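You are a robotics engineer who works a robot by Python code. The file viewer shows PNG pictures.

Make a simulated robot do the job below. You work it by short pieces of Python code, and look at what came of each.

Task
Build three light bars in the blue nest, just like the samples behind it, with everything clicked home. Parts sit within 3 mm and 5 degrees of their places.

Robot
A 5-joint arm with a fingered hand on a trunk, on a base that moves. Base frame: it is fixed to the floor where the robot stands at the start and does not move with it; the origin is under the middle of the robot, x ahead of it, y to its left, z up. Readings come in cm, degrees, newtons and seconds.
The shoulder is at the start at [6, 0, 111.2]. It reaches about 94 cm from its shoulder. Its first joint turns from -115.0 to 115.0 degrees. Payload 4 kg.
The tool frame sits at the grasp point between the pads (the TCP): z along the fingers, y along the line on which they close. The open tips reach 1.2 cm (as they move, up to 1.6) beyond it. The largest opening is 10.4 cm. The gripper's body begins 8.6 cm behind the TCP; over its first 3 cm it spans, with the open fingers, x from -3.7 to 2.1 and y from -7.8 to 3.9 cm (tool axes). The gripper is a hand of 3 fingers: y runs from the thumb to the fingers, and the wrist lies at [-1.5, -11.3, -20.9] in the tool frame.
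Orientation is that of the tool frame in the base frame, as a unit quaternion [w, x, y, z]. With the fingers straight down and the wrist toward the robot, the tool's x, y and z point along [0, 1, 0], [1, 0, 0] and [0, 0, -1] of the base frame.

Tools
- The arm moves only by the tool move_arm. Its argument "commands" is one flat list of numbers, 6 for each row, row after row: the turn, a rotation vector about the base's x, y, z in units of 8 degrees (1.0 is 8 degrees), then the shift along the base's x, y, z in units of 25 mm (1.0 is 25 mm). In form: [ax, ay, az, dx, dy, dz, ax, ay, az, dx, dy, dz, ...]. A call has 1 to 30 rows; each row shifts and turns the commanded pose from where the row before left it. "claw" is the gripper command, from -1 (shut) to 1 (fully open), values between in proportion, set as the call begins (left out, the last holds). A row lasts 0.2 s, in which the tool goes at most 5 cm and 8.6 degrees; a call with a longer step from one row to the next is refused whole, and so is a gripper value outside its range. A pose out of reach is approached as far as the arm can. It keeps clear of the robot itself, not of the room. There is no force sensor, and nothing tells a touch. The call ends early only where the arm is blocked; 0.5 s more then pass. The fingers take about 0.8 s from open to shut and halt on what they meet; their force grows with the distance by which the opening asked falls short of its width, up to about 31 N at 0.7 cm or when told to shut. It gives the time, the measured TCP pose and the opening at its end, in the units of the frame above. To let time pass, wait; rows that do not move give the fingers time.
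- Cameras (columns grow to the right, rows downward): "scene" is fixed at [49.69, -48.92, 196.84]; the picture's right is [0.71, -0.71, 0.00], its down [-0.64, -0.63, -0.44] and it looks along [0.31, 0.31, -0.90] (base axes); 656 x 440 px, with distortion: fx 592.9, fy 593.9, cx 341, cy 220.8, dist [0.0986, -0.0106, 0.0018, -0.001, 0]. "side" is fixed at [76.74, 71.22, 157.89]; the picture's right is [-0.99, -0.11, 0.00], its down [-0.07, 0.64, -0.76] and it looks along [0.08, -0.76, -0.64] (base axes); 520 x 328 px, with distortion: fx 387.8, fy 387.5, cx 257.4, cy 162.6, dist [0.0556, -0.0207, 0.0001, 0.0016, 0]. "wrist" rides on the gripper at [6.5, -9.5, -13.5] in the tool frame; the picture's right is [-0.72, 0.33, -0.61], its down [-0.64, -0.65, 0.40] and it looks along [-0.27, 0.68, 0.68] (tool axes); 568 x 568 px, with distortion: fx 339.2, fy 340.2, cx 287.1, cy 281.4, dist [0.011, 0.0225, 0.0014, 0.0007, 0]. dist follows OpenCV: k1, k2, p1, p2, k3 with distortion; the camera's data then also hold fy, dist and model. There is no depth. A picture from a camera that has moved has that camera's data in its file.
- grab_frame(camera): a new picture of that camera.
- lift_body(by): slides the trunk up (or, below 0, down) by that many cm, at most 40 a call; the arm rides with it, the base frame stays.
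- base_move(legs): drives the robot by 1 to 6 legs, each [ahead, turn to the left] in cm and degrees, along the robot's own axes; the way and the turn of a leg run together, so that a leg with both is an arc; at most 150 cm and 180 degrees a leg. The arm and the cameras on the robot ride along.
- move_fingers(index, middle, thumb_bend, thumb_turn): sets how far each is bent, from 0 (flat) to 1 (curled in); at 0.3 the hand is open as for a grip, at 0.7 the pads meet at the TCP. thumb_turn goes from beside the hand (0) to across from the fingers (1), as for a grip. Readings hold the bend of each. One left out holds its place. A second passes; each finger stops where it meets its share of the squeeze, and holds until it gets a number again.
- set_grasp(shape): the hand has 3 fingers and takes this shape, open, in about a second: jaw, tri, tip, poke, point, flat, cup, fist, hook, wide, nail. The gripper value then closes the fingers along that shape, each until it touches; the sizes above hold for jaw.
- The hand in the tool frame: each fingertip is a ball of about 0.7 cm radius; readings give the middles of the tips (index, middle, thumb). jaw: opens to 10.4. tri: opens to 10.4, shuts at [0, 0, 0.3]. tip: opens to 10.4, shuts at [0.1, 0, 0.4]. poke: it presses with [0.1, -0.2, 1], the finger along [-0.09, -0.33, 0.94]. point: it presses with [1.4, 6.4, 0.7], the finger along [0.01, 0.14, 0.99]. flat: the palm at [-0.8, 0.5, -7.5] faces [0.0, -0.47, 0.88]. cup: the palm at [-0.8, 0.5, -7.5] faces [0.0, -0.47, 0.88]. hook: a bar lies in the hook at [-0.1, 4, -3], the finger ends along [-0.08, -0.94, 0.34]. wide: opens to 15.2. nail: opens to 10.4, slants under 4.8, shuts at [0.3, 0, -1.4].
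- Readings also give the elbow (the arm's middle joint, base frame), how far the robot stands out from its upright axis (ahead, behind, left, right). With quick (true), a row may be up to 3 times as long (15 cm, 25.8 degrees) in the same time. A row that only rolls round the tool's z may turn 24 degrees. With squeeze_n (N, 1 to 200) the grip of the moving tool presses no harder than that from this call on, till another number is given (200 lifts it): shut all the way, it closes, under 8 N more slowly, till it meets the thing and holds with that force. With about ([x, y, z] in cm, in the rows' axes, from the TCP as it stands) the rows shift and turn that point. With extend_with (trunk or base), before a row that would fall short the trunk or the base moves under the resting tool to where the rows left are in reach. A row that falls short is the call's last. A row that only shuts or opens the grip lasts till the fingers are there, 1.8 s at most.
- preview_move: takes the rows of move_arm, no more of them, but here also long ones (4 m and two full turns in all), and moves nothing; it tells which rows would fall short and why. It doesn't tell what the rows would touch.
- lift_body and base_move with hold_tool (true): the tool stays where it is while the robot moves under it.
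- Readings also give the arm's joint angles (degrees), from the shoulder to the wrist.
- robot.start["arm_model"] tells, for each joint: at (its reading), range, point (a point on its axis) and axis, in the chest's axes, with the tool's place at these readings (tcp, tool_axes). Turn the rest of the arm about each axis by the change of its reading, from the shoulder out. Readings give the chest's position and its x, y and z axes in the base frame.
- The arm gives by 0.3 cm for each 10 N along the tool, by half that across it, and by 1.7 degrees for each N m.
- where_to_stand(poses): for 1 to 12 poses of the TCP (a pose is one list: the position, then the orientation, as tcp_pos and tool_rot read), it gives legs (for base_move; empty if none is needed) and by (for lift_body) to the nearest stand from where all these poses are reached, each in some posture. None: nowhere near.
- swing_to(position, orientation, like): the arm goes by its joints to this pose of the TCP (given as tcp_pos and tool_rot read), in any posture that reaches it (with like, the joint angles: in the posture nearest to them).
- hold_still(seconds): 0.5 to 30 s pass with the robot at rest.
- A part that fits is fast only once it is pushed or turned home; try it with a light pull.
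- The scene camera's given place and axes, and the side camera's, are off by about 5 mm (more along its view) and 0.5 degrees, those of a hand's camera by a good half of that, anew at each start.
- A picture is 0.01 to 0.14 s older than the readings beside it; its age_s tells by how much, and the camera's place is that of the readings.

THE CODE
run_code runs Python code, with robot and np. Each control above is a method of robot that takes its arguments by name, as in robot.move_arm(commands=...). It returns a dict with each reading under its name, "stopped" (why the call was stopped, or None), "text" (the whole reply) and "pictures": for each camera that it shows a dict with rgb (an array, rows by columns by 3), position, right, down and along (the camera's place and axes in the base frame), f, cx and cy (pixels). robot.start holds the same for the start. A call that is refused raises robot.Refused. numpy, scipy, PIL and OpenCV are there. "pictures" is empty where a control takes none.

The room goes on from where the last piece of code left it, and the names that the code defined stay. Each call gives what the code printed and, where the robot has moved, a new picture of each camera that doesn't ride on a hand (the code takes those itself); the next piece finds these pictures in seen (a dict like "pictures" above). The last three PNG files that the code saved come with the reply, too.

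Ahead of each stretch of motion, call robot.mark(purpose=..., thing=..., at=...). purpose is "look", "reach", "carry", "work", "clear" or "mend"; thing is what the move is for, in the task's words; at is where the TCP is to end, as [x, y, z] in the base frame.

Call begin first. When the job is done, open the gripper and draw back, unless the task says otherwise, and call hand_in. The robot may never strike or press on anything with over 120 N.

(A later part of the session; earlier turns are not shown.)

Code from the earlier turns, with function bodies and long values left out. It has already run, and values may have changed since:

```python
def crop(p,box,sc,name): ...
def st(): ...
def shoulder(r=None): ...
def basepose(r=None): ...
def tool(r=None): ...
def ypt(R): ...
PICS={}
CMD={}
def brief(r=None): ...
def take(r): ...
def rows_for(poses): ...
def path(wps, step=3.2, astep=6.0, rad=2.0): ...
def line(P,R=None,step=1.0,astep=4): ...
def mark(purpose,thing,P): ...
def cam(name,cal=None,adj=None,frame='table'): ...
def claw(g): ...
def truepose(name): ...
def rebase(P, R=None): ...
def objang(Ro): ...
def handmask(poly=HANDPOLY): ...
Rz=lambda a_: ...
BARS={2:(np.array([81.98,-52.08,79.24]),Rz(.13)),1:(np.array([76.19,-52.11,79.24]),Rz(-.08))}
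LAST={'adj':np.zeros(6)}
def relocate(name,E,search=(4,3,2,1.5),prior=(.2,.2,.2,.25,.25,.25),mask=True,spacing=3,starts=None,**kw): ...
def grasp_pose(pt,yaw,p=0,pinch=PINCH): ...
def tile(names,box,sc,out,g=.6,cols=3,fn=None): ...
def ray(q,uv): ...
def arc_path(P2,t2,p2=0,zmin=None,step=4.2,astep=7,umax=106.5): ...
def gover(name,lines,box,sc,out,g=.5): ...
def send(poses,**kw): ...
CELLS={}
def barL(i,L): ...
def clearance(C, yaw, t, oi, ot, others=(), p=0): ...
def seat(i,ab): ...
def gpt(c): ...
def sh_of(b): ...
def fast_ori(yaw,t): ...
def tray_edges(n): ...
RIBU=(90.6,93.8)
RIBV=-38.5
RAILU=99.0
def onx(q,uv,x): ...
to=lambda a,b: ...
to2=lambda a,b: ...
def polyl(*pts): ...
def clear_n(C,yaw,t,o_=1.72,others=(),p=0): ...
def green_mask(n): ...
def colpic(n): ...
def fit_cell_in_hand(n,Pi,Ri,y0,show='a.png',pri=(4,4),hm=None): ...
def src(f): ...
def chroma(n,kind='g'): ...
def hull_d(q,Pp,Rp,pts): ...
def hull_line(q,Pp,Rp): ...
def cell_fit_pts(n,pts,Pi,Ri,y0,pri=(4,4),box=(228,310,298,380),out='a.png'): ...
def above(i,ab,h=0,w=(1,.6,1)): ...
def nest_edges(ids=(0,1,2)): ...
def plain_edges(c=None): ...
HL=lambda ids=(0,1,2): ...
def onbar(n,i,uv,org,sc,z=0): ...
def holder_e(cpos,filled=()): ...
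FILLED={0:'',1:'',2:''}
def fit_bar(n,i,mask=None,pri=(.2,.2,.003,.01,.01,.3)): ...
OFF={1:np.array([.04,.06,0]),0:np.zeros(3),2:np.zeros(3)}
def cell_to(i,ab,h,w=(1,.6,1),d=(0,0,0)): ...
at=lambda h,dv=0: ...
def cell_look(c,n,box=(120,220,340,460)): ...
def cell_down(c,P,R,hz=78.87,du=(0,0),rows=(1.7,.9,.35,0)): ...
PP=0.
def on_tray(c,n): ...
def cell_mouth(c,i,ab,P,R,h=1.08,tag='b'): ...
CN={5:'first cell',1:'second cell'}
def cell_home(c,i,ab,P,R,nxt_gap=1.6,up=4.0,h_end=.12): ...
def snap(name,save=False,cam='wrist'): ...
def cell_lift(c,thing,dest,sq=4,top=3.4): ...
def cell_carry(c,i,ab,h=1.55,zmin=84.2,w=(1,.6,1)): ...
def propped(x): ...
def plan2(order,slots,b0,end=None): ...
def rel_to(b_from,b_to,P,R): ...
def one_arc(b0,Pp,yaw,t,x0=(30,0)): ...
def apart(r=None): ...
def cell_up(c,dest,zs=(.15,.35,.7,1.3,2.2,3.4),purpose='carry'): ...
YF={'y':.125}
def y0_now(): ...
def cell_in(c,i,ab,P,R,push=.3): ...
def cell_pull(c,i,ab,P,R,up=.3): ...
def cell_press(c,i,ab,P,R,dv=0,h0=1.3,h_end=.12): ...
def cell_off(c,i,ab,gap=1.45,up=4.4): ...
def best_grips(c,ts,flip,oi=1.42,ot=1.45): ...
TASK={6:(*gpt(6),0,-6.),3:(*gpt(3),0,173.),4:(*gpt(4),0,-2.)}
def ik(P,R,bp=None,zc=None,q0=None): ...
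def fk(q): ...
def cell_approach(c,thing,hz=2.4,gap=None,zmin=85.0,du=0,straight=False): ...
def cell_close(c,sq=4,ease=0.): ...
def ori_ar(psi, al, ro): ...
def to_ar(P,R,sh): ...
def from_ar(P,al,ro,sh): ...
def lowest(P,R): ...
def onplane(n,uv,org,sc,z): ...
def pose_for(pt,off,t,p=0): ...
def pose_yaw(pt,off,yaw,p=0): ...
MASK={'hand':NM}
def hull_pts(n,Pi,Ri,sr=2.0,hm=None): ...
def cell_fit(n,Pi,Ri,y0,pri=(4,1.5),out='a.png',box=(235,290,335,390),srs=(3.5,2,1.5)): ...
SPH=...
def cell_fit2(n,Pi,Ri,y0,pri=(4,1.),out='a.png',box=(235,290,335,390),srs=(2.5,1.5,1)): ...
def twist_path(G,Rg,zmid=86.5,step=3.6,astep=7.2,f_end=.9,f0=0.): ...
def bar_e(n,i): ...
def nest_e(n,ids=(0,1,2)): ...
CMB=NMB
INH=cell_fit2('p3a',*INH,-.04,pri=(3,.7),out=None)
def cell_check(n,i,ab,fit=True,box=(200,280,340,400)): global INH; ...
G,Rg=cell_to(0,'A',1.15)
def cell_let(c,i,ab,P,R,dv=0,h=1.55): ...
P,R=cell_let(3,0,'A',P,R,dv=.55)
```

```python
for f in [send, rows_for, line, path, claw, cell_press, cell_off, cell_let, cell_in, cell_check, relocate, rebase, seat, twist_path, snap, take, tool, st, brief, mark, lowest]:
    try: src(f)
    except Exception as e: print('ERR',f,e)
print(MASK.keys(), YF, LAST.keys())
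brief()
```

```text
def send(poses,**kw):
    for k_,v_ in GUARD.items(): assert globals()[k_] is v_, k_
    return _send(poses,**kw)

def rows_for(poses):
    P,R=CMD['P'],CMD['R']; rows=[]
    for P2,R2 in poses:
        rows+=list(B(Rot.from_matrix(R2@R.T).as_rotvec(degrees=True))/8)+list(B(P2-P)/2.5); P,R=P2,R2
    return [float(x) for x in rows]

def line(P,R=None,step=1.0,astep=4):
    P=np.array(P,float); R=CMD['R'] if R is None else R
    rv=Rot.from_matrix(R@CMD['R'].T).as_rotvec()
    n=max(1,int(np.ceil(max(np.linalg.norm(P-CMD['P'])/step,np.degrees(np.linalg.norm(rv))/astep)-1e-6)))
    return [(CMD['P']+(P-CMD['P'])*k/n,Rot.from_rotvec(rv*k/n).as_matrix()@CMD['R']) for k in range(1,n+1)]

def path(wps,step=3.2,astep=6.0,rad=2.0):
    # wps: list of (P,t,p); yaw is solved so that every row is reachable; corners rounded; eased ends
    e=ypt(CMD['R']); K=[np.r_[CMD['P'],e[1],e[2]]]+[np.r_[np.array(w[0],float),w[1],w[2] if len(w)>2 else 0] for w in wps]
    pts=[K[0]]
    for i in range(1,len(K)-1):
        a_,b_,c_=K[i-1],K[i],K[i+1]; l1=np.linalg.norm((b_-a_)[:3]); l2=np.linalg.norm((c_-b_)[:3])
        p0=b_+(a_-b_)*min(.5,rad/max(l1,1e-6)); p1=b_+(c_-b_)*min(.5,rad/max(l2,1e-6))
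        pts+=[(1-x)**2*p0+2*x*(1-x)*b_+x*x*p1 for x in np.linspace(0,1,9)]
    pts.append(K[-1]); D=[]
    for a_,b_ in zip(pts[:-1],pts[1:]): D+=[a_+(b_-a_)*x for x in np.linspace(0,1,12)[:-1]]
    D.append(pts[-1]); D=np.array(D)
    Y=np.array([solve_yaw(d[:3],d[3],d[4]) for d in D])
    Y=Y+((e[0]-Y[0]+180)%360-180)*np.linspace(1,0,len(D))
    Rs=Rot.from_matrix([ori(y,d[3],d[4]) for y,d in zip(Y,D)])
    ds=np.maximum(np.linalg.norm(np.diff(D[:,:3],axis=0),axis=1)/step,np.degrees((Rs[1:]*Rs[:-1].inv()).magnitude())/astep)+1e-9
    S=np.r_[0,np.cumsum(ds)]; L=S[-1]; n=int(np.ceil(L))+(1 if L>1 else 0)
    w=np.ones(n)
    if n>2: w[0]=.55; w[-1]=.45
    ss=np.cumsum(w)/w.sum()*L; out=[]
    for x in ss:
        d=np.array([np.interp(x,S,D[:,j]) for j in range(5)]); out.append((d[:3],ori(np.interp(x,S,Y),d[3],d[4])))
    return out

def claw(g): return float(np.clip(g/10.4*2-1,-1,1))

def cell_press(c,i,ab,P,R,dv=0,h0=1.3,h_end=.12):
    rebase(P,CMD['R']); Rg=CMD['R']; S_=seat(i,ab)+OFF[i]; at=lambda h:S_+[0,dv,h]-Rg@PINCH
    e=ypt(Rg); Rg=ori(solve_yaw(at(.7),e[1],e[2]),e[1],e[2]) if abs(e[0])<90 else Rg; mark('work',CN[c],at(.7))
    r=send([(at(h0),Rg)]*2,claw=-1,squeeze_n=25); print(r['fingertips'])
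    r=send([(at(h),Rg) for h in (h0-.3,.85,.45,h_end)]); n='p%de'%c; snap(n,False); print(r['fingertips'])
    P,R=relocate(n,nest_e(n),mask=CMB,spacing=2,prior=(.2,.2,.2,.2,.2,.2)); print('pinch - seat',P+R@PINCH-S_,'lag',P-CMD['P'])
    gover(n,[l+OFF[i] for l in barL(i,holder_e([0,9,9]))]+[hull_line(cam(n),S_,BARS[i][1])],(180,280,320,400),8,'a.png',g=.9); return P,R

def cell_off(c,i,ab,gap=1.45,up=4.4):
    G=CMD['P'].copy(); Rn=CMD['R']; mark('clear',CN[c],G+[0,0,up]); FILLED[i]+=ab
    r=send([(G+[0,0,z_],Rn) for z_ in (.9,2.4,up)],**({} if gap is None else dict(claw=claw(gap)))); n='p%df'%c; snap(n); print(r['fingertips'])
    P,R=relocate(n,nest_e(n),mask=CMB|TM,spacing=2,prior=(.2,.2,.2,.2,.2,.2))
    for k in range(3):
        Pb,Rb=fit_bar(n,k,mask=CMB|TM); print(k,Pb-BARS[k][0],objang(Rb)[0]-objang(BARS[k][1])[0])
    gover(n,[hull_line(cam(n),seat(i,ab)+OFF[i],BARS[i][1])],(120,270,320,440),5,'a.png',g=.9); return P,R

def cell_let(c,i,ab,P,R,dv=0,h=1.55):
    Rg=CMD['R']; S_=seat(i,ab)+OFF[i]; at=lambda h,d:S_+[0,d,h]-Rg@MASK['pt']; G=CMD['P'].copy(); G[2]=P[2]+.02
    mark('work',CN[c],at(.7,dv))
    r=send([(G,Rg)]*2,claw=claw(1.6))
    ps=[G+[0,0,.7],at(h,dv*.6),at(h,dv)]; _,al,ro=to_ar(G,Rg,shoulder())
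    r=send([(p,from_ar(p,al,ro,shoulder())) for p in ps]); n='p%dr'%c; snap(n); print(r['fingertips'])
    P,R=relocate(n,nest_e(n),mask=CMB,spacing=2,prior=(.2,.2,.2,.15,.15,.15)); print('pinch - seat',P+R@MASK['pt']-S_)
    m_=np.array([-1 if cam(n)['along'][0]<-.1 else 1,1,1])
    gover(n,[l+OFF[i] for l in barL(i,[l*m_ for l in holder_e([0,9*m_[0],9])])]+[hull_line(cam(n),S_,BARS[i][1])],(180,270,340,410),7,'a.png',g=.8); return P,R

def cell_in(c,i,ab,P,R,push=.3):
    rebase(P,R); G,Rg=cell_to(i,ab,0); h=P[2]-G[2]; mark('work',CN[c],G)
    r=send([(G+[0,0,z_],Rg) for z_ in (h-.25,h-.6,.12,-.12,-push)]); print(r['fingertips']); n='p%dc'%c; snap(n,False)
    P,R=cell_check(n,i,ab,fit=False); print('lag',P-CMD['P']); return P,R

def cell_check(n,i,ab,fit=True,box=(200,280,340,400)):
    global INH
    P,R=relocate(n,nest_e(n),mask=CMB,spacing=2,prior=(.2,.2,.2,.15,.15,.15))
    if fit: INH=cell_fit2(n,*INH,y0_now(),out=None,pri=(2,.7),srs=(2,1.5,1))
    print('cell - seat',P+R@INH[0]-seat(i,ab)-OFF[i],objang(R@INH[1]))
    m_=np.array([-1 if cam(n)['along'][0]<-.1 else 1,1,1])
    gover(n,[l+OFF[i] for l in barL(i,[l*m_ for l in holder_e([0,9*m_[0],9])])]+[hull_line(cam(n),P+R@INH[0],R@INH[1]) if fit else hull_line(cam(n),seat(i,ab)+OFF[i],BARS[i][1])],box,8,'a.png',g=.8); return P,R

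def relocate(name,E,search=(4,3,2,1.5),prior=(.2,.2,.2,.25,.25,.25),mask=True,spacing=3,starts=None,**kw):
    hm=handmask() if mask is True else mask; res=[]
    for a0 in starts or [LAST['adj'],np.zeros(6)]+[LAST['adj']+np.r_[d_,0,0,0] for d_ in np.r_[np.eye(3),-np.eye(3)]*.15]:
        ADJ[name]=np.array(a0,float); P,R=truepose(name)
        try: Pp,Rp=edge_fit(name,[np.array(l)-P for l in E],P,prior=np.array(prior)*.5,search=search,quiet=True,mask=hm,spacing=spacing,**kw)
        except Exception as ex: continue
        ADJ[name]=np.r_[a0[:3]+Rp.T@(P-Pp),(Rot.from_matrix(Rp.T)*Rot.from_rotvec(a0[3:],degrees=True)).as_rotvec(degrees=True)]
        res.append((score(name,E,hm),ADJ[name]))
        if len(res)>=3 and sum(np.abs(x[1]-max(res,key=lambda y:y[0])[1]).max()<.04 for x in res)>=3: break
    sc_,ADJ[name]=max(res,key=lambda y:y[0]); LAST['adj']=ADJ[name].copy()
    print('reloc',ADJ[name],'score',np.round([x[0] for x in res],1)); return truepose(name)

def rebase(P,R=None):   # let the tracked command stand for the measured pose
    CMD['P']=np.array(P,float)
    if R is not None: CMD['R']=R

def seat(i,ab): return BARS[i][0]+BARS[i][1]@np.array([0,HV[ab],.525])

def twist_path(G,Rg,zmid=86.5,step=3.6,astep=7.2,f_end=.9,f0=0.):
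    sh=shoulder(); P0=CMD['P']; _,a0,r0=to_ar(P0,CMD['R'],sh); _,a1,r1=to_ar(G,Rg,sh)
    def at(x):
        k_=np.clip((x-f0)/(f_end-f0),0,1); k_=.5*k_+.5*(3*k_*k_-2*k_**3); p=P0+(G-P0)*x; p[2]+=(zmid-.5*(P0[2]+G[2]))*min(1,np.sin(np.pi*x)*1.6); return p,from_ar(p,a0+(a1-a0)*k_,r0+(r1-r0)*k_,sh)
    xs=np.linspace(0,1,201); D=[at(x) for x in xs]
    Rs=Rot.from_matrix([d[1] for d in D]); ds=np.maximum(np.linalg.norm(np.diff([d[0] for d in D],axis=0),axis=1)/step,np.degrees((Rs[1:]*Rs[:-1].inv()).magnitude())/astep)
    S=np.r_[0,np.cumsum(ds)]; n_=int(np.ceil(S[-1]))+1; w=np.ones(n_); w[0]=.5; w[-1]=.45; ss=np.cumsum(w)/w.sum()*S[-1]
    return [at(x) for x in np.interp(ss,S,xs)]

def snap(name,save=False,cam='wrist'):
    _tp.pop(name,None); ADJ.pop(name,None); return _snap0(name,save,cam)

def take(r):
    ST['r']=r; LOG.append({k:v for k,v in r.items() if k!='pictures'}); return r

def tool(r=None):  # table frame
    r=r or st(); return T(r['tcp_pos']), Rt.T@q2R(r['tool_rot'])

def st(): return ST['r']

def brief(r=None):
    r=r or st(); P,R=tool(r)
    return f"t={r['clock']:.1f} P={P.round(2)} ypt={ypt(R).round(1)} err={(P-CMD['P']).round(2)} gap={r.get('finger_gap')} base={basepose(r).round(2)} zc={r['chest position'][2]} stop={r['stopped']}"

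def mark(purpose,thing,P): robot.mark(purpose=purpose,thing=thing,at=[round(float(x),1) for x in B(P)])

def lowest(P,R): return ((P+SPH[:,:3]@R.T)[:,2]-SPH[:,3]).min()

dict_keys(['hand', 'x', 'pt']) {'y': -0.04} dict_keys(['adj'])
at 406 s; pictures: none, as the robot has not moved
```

```python
print(brief()); print(st()['fingertips'], st().get('arm_joints', None)); print([k for k in st().keys()])
P,R=truepose('p3r'); print(P, ypt(R), P+R@MASK['pt']-seat(0,'A')-OFF[0], CMD['P'], ypt(CMD['R']))
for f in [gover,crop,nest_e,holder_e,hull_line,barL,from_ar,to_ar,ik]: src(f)
from PIL import Image
Image.fromarray(PICS['p3r']['rgb']).resize((1136,1136),Image.LANCZOS).save('a.png')
```

```text
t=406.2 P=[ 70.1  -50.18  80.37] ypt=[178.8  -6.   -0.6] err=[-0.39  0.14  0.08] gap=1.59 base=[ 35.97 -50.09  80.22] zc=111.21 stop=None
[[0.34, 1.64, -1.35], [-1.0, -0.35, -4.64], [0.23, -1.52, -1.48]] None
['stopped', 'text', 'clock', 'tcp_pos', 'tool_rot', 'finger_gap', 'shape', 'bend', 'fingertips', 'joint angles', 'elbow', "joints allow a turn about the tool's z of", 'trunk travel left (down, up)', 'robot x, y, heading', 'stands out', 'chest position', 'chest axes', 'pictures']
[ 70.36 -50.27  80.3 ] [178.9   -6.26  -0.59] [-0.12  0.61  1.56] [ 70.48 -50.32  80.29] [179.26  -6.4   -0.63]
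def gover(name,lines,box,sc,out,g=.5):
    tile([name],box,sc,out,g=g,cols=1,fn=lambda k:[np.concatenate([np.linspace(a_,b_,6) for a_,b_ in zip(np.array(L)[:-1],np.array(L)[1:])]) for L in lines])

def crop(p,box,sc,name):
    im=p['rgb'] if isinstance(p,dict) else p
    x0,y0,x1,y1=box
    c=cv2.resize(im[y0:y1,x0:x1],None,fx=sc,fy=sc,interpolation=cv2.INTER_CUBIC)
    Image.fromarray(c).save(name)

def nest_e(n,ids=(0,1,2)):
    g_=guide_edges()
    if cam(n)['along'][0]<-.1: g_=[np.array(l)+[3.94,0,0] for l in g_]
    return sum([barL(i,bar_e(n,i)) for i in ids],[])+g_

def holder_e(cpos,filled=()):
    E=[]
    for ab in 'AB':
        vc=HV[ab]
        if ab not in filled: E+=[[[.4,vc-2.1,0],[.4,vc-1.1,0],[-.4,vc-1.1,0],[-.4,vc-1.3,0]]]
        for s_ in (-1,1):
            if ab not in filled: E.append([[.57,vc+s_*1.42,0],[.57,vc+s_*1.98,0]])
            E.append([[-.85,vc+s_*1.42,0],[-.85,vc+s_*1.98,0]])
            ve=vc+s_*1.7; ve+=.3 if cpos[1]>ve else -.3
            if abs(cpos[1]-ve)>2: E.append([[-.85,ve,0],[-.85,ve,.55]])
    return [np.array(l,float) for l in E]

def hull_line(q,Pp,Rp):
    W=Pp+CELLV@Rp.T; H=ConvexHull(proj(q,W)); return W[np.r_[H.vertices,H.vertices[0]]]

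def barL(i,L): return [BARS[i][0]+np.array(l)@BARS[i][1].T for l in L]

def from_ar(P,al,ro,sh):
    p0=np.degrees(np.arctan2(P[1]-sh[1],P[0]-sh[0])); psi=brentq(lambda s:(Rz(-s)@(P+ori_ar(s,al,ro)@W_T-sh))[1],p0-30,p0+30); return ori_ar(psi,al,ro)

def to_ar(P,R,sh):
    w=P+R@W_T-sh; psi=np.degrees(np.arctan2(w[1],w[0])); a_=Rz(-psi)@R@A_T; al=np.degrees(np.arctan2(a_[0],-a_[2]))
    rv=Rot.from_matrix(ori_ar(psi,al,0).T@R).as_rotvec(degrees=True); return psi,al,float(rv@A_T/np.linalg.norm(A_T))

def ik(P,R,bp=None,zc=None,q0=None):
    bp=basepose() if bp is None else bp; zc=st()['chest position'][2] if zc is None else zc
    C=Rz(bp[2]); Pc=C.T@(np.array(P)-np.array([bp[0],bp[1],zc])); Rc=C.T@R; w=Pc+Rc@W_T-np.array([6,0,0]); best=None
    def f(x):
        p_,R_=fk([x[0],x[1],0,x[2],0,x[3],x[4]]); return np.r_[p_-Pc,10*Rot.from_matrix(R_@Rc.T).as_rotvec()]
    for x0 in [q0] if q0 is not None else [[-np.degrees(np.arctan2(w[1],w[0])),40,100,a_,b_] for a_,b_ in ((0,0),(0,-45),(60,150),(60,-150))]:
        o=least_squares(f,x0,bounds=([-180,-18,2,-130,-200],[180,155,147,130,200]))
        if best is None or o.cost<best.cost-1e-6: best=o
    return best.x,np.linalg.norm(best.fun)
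at 406 s; pictures: a.png
```

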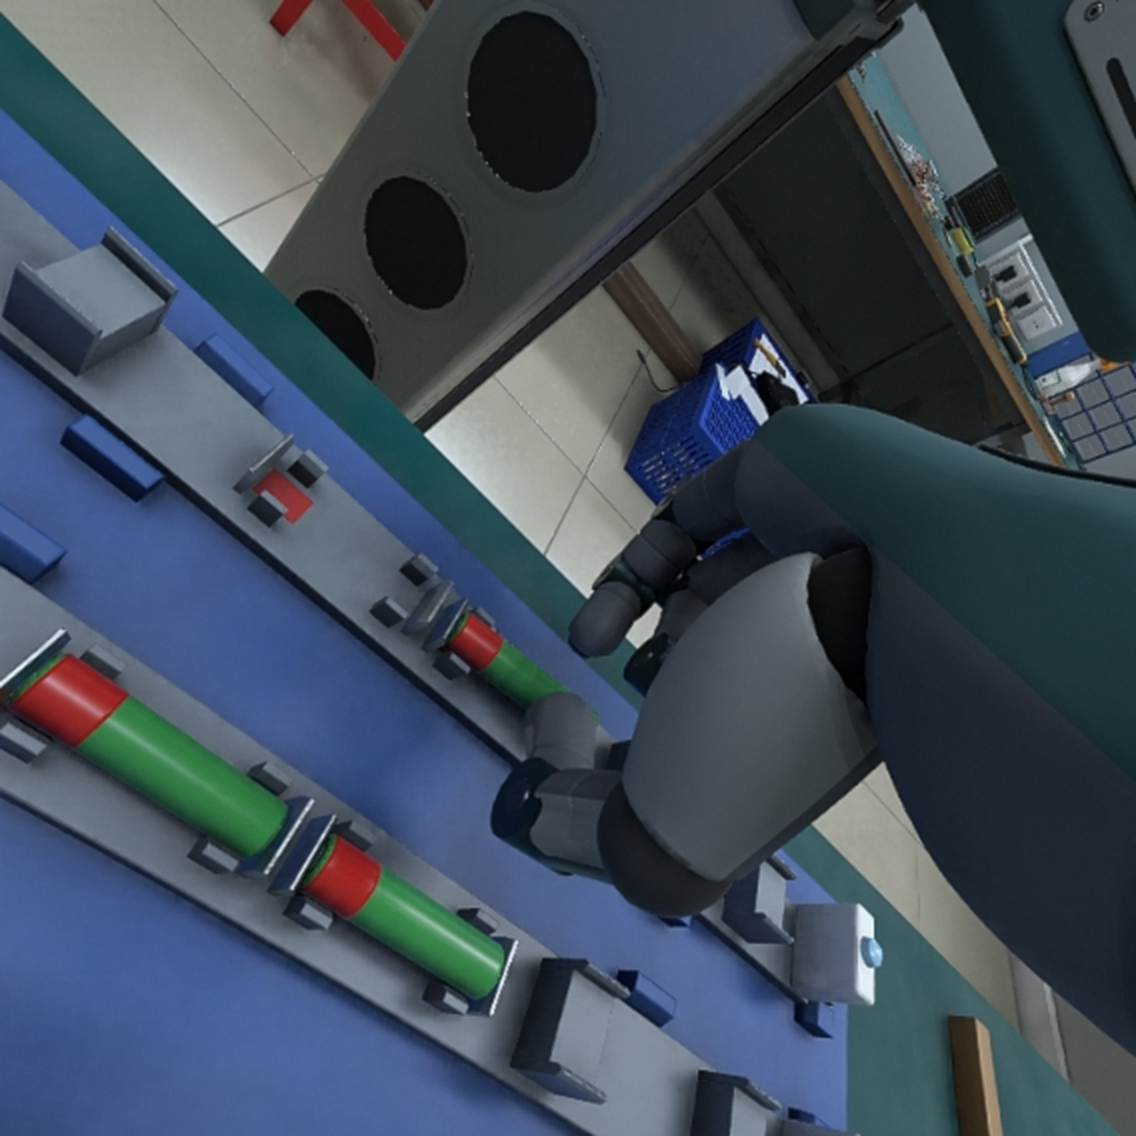

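```python
def cell_press(c,i,ab,P,R,dv=0,hs=(1.5,1.2,.9,.6,.35)):
    rebase(P,CMD['R']); Rg=CMD['R']; S_=seat(i,ab)+OFF[i]; at=lambda h:S_+[0,dv,h]-Rg@MASK['pt']
    _,al,ro=to_ar(P,Rg,shoulder()); ps=lambda H:[(at(h),from_ar(at(h),al,ro,shoulder())) for h in H]
    mark('work',CN[c],at(.8))
    r=send(ps([hs[0]]*2),claw=-1,squeeze_n=25); print(r['fingertips'])
    r=send(ps(hs[1:])); n='p%de'%c; snap(n,False); print(r['fingertips'])
    P,R=relocate(n,nest_e(n),mask=CMB,spacing=2,prior=(.2,.2,.2,.2,.2,.2)); print('pinch - seat',P+R@MASK['pt']-S_,'lag',P-CMD['P'])
    m_=np.array([-1 if cam(n)['along'][0]<-.1 else 1,1,1])
    gover(n,[l+OFF[i] for l in barL(i,[l*m_ for l in holder_e([0,9*m_[0],9])])]+[hull_line(cam(n),S_,BARS[i][1])],(180,270,340,410),7,'a.png',g=.8); return P,R
P,R=truepose('p3r')
P,R=cell_press(3,0,'A',P,R,dv=.6,hs=(1.56,1.25,.9,.6,.35))
print(brief())
```

```text
t=407.0 P=[ 70.27 -50.2   80.37] ypt=[178.8  -6.   -0.6] err=[-0.2   0.07  0.07] gap=0.29 base=[ 35.96 -50.09  80.22] zc=111.21 stop=None
[[0.41, 0.61, -1.39], [-1.0, -0.35, -4.64], [0.24, -1.0, -1.53]]
t=408.3 P=[ 70.17 -50.21  79.7 ] ypt=[178.9  -5.7  -0.7] err=[-0.3   0.06  0.61] gap=0.0 base=[ 35.89 -50.1   80.21] zc=111.18 stop=None
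[[0.44, 0.35, -1.5], [-0.85, -0.43, -5.3], [0.31, -0.55, -1.59]]
reloc [ 0.26 -0.05 -0.    0.28 -0.32 -0.06] score [20.5 12.1 20.5 19.5 20.5]
pinch - seat [-0.04  0.68  0.95] lag [-0.03  0.08  0.6 ]
t=408.3 P=[ 70.17 -50.21  79.7 ] ypt=[178.9  -5.7  -0.7] err=[-0.3   0.06  0.61] gap=0.0 base=[ 35.89 -50.1   80.21] zc=111.18 stop=None
at 408 s; pictures: scene, side, a.png
```

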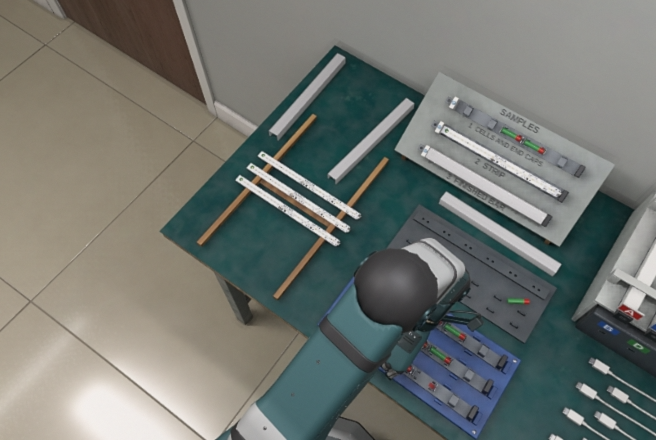

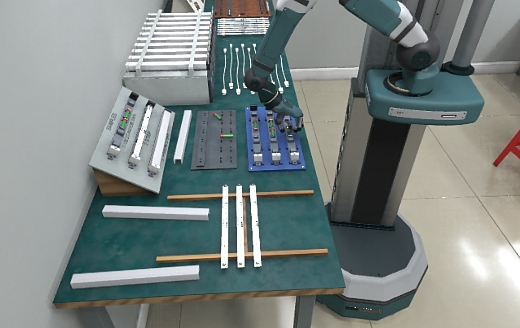

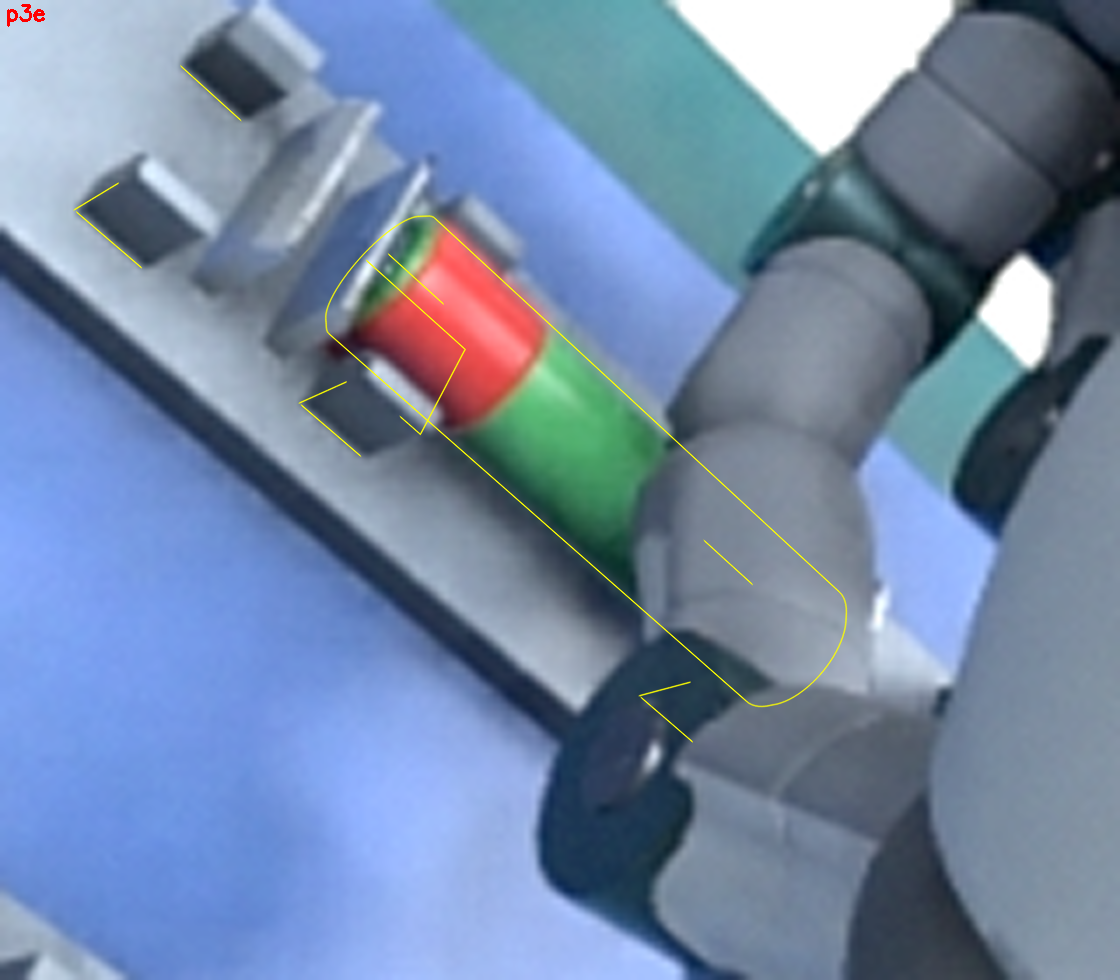

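```python
print(SPH)
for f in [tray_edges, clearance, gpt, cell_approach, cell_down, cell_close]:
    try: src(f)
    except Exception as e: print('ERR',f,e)
tile(['d3g','d3h','d3i','d3j','d3k','p3a'],(220,260,380,420),3,'a.png',cols=3,g=.6)
tile(['p3r'],(235,270,365,420),8,'b.png',cols=1,g=.6)
```

```text
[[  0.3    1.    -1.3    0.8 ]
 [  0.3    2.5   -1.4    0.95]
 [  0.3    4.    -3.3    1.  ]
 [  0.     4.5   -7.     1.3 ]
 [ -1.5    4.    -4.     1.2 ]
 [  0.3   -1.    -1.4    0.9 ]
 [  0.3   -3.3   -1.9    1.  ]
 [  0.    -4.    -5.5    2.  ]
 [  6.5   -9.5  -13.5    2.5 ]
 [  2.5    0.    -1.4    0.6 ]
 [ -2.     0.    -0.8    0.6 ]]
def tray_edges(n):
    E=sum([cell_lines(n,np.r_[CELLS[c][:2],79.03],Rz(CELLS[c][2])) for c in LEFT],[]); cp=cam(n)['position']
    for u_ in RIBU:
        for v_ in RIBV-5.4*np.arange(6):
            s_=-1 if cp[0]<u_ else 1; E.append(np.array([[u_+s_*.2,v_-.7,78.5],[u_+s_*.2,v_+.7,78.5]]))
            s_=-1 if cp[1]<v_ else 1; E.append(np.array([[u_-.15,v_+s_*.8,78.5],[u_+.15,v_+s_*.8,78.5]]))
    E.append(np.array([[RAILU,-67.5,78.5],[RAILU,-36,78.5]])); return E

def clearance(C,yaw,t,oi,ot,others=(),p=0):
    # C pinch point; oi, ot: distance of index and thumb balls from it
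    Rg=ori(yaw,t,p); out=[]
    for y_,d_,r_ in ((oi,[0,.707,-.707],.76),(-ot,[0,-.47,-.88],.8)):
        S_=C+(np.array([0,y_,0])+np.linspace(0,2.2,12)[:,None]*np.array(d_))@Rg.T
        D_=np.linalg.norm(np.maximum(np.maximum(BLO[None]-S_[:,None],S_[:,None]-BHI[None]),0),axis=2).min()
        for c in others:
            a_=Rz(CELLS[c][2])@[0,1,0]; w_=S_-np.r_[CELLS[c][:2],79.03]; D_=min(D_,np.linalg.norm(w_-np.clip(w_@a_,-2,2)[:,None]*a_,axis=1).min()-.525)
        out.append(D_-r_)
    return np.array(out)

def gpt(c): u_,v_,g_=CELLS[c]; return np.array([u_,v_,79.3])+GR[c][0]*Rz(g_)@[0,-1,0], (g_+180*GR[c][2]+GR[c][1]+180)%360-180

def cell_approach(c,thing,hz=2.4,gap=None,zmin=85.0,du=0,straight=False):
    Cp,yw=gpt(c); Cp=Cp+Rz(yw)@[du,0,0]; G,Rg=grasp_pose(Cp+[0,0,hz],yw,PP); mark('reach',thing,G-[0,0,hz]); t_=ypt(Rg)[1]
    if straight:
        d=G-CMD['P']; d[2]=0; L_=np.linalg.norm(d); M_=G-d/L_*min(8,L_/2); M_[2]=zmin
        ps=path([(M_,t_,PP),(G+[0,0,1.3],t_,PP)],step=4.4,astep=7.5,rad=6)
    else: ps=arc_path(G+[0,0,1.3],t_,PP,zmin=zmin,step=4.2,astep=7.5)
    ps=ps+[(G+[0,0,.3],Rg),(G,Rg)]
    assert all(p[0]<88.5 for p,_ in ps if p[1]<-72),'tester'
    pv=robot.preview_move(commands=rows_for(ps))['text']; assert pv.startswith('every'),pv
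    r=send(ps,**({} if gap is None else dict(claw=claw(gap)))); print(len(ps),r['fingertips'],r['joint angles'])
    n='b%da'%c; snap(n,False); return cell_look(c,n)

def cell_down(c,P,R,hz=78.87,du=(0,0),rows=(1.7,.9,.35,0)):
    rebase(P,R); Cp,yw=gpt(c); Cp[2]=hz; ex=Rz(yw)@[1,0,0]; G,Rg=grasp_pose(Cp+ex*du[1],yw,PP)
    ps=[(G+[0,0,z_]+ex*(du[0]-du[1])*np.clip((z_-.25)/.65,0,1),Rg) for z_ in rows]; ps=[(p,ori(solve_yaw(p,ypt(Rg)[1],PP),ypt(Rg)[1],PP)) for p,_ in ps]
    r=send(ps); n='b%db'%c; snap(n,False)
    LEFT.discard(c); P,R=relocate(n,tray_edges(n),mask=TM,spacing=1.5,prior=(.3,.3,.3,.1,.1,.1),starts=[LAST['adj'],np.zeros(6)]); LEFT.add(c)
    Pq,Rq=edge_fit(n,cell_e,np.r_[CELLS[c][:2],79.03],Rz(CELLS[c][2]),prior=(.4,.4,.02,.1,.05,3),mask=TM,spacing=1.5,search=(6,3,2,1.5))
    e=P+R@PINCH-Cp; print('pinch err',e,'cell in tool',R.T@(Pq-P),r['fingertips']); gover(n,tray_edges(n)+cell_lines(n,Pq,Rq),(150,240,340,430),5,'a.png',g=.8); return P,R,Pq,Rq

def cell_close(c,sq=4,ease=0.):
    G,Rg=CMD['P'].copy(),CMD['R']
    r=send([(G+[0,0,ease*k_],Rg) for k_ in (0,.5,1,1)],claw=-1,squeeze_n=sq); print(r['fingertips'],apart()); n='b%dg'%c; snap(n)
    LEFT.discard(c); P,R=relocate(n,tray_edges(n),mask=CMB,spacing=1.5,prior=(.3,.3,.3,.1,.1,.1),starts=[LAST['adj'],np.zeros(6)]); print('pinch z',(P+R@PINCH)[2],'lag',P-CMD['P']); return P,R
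at 408 s; pictures: a.png, b.png
```

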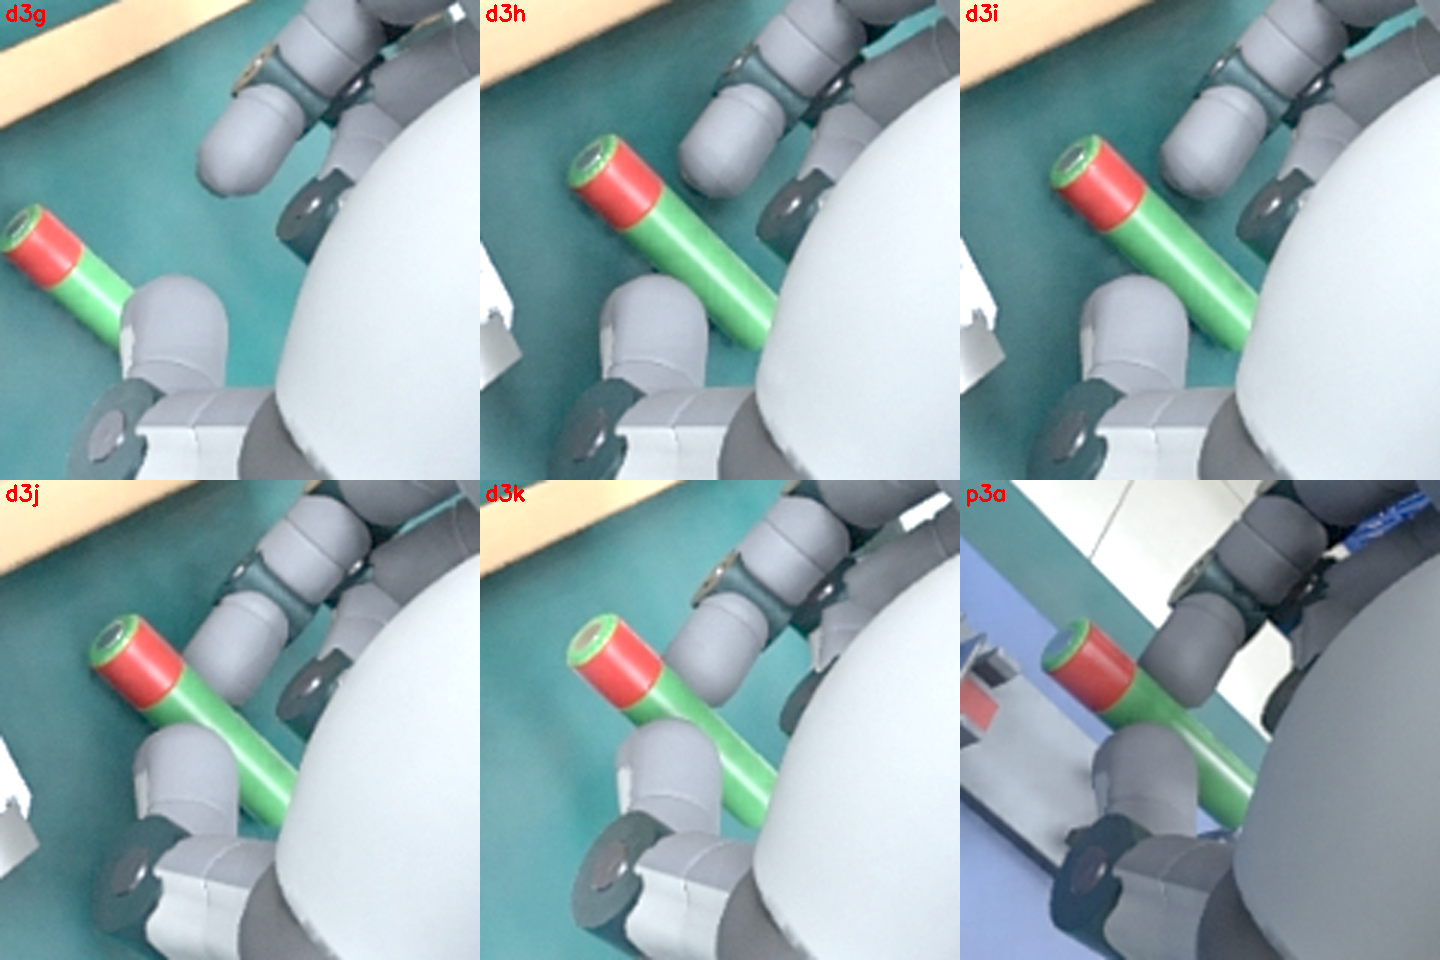

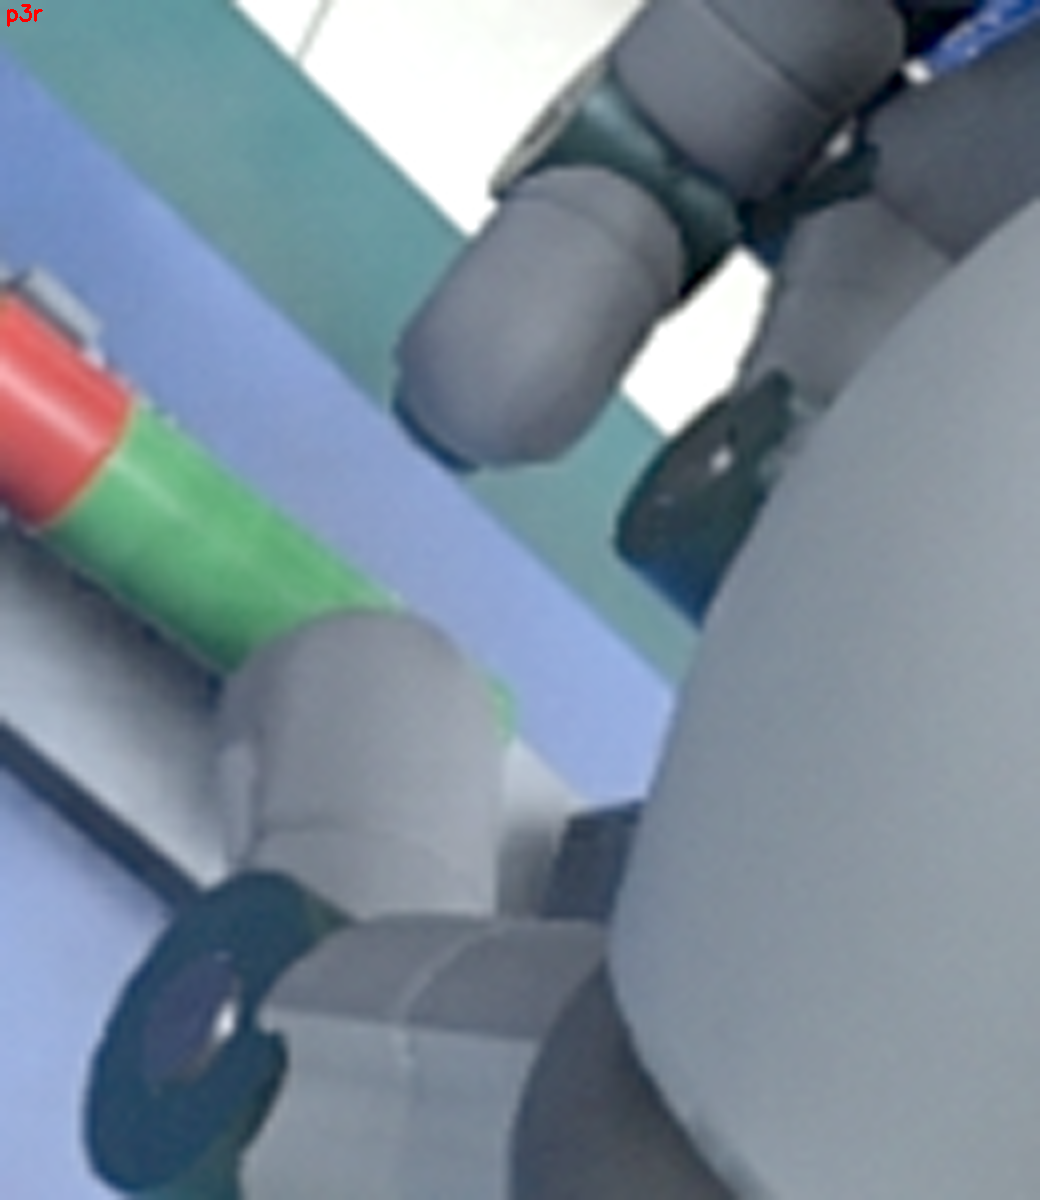

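```python
n='p3r'; P_,R_=truepose(n); q=cam(n); c0=R_.T@(q['position']-P_)
def tray_(uv): 
    d=ray(q,np.array(uv,float)); return R_.T@np.array(d).ravel()
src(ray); 
def atx(uvz,x):
    uv=(np.array(uvz)+.5)/8-.5+[235,270]; d=tray_(uv); return c0+d*(x-c0[0])/d[0]
for nm,uvz,xs in [('nail a',(395,408),(.6,.7,.8)),('nail b',(465,470),(-.1,0,.1)),('DIP disc',(540,135),(1.0,1.1,1.2)),('thumb IP disc',(190,1020),(1.05,1.15,1.25)),('thumb nail corner',(225,745),(.6,.7))]:
    print(nm,[atx(uvz,x).round(2) for x in xs])
print(c0)
def tl(pts): return [P_+R_@np.array(p,float) for p in pts]
def circ(c,r):
    d=np.array(c)-c0; d/=np.linalg.norm(d); a=np.cross(d,[0,0,1]); a/=np.linalg.norm(a); b=np.cross(d,a); return tl([np.array(c)+r*(np.cos(t)*a+np.sin(t)*b) for t in np.linspace(0,2*np.pi,30)])
tile([n],(235,270,365,420),8,'b.png',cols=1,g=.6,fn=lambda k:[circ([.34,1.64,-1.35],.7),circ([.23,-1.52,-1.48],.7)])
```

```text
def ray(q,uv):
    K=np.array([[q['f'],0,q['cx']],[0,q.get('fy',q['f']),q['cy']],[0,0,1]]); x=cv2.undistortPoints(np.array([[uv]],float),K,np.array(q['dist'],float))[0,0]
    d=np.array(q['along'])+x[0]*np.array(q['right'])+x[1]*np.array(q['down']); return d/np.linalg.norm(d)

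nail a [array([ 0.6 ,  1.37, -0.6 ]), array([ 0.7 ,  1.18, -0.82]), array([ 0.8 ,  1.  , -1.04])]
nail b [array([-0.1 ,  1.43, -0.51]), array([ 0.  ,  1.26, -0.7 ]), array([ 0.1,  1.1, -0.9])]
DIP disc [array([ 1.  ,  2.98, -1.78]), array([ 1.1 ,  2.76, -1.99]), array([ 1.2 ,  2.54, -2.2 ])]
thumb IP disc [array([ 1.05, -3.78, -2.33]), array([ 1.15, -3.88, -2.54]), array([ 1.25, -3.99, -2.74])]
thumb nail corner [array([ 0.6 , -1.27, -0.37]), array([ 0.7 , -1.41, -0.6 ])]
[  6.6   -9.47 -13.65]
at 408 s; pictures: b.png
```

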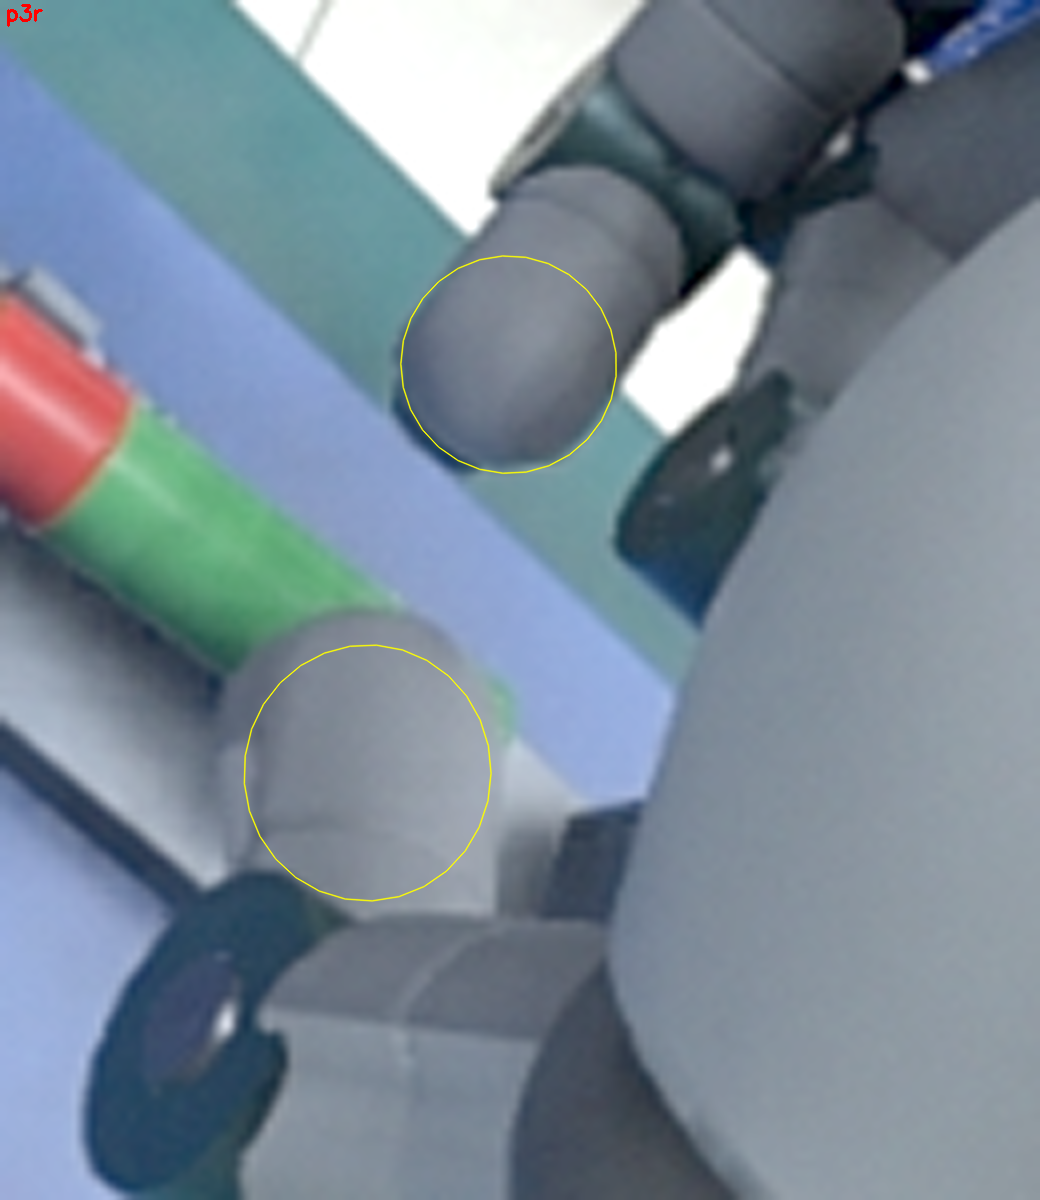

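```python
G=CMD['P'].copy(); Rn=CMD['R']; _,al,ro=to_ar(G,Rn,shoulder()); mark('clear',CN[3],G+[0,0,4.8]); FILLED[0]+='A'
r=send([(G+[0,0,z_],from_ar(G+[0,0,z_],al,ro,shoulder())) for z_ in (1.0,2.7,4.8)]); n='p3f'; snap(n)
P,R=relocate(n,nest_e(n),mask=CMB,spacing=2,prior=(.2,.2,.2,.2,.2,.2))
for k in range(3):
    Pb,Rb=fit_bar(n,k,mask=CMB); print(k,Pb-BARS[k][0],objang(Rb)[0]-objang(BARS[k][1])[0])
gover(n,[hull_line(cam(n),seat(i_,ab_)+OFF[i_],BARS[i_][1]) for i_,ab_ in ((0,'A'),(1,'A'),(1,'B'))],(90,300,300,490),6,'a.png',g=.8)
```

```text
t=409.5 P=[ 70.31 -50.31  84.09] ypt=[178.9  -5.9  -0.7] err=[-0.17 -0.04  0.2 ] gap=0.0 base=[ 36.05 -50.21  80.22] zc=111.17 stop=None
reloc [ 0.24  0.01 -0.04  0.31 -0.33  0.01] score [21.5 13.3 21.5 21.5]
0 [-0.   -0.01 -0.  ] -0.0036258368195630497
1 [-0.    0.19 -0.  ] 0.05010391838898337
2 [0. 0. 0.] 0.0
at 410 s; pictures: scene, side, a.png
```

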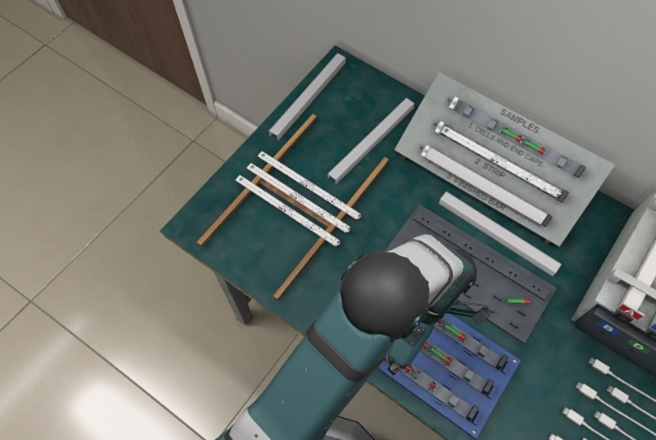

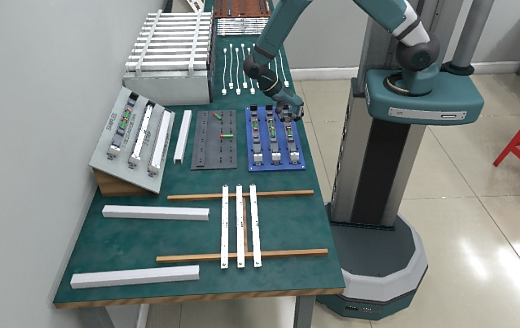

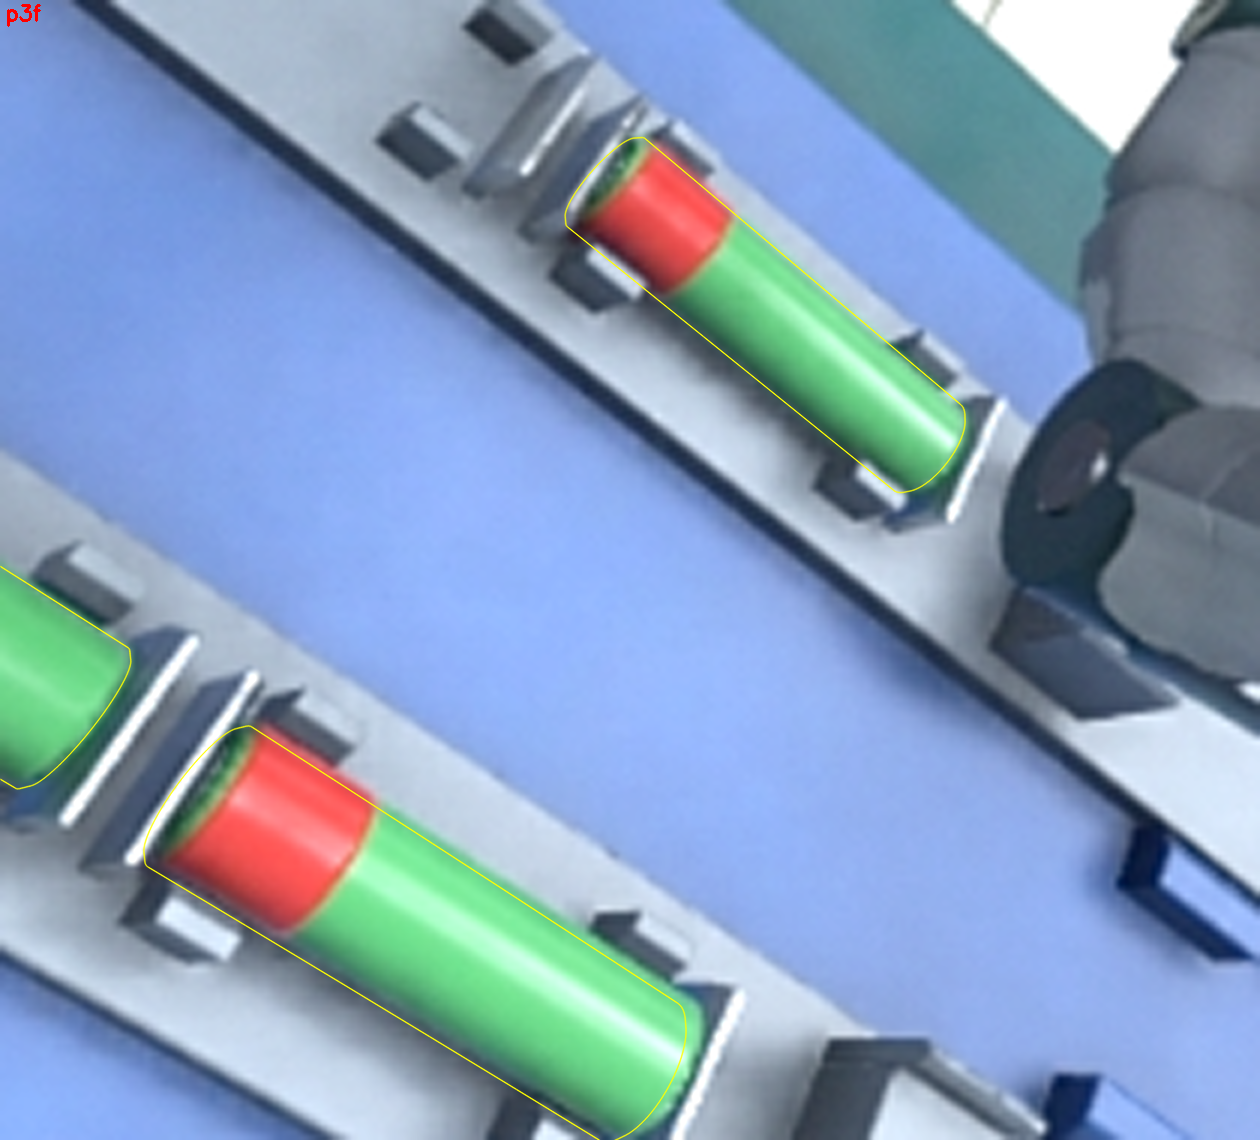

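```python
print(CELLS[6],CELLS[4],TASK, RIBU,RIBV,RAILU,PP, CN)
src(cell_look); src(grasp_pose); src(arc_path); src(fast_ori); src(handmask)
p6=np.r_[CELLS[6][:2],79.3]+1.15*Rz(CELLS[6][2])@[0,1,0]
TASK[6]=(p6,29.,0,-5.); TASK[4]=(np.array([92.4,CELLS[4][1],79.3]),88.,0,-1.)
b0=basepose(); print(b0)
print(plan2([6,4],[(0,'B'),(2,'A')],b0))
for t in (0,-5,-10): print(t,one_arc(b0,p6,29,t,(-45,0)))
```

```text
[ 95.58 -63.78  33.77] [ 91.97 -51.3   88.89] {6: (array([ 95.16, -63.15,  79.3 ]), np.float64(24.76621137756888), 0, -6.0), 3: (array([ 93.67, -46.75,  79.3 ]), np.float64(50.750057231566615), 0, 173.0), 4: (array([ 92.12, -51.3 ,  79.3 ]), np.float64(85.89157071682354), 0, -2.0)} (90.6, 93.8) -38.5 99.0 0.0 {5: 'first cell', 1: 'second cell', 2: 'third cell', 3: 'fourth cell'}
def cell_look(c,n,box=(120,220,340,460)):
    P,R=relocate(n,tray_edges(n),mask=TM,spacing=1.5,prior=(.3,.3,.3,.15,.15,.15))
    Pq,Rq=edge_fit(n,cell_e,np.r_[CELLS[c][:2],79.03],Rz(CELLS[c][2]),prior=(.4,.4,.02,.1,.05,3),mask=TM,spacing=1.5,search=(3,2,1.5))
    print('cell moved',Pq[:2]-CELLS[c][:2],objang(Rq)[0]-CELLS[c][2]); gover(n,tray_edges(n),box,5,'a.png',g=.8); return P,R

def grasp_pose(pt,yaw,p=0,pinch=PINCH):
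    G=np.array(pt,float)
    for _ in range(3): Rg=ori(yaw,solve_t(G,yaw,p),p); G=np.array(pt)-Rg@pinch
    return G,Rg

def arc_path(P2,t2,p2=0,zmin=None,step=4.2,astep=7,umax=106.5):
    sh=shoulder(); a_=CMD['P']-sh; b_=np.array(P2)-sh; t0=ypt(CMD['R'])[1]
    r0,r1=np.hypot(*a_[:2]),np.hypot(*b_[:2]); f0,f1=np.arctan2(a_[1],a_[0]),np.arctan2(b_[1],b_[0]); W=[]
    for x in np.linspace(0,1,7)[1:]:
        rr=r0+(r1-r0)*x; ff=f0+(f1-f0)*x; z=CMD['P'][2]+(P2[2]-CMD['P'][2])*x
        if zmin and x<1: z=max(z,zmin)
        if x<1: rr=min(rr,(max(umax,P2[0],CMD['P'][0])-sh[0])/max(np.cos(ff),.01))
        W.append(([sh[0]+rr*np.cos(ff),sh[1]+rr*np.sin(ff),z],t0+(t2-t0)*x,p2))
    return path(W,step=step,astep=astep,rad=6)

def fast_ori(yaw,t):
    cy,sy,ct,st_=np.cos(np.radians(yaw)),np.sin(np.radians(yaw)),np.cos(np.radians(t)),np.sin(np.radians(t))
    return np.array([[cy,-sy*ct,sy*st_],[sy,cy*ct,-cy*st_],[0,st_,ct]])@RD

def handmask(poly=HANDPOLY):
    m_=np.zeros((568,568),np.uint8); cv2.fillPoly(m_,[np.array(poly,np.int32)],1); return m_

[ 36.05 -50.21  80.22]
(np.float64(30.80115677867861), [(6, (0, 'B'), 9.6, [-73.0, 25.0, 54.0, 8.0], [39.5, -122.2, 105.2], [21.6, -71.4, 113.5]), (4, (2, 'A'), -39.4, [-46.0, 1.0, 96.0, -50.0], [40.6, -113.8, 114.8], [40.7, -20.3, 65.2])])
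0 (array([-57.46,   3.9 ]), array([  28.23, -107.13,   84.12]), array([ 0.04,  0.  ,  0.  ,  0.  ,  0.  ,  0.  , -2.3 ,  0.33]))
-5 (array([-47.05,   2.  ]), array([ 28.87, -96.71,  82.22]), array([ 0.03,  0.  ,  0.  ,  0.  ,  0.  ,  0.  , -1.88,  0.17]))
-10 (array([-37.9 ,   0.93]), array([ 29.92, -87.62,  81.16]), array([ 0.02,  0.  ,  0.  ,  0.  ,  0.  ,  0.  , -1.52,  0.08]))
at 410 s; pictures: none, as the robot has not moved
```

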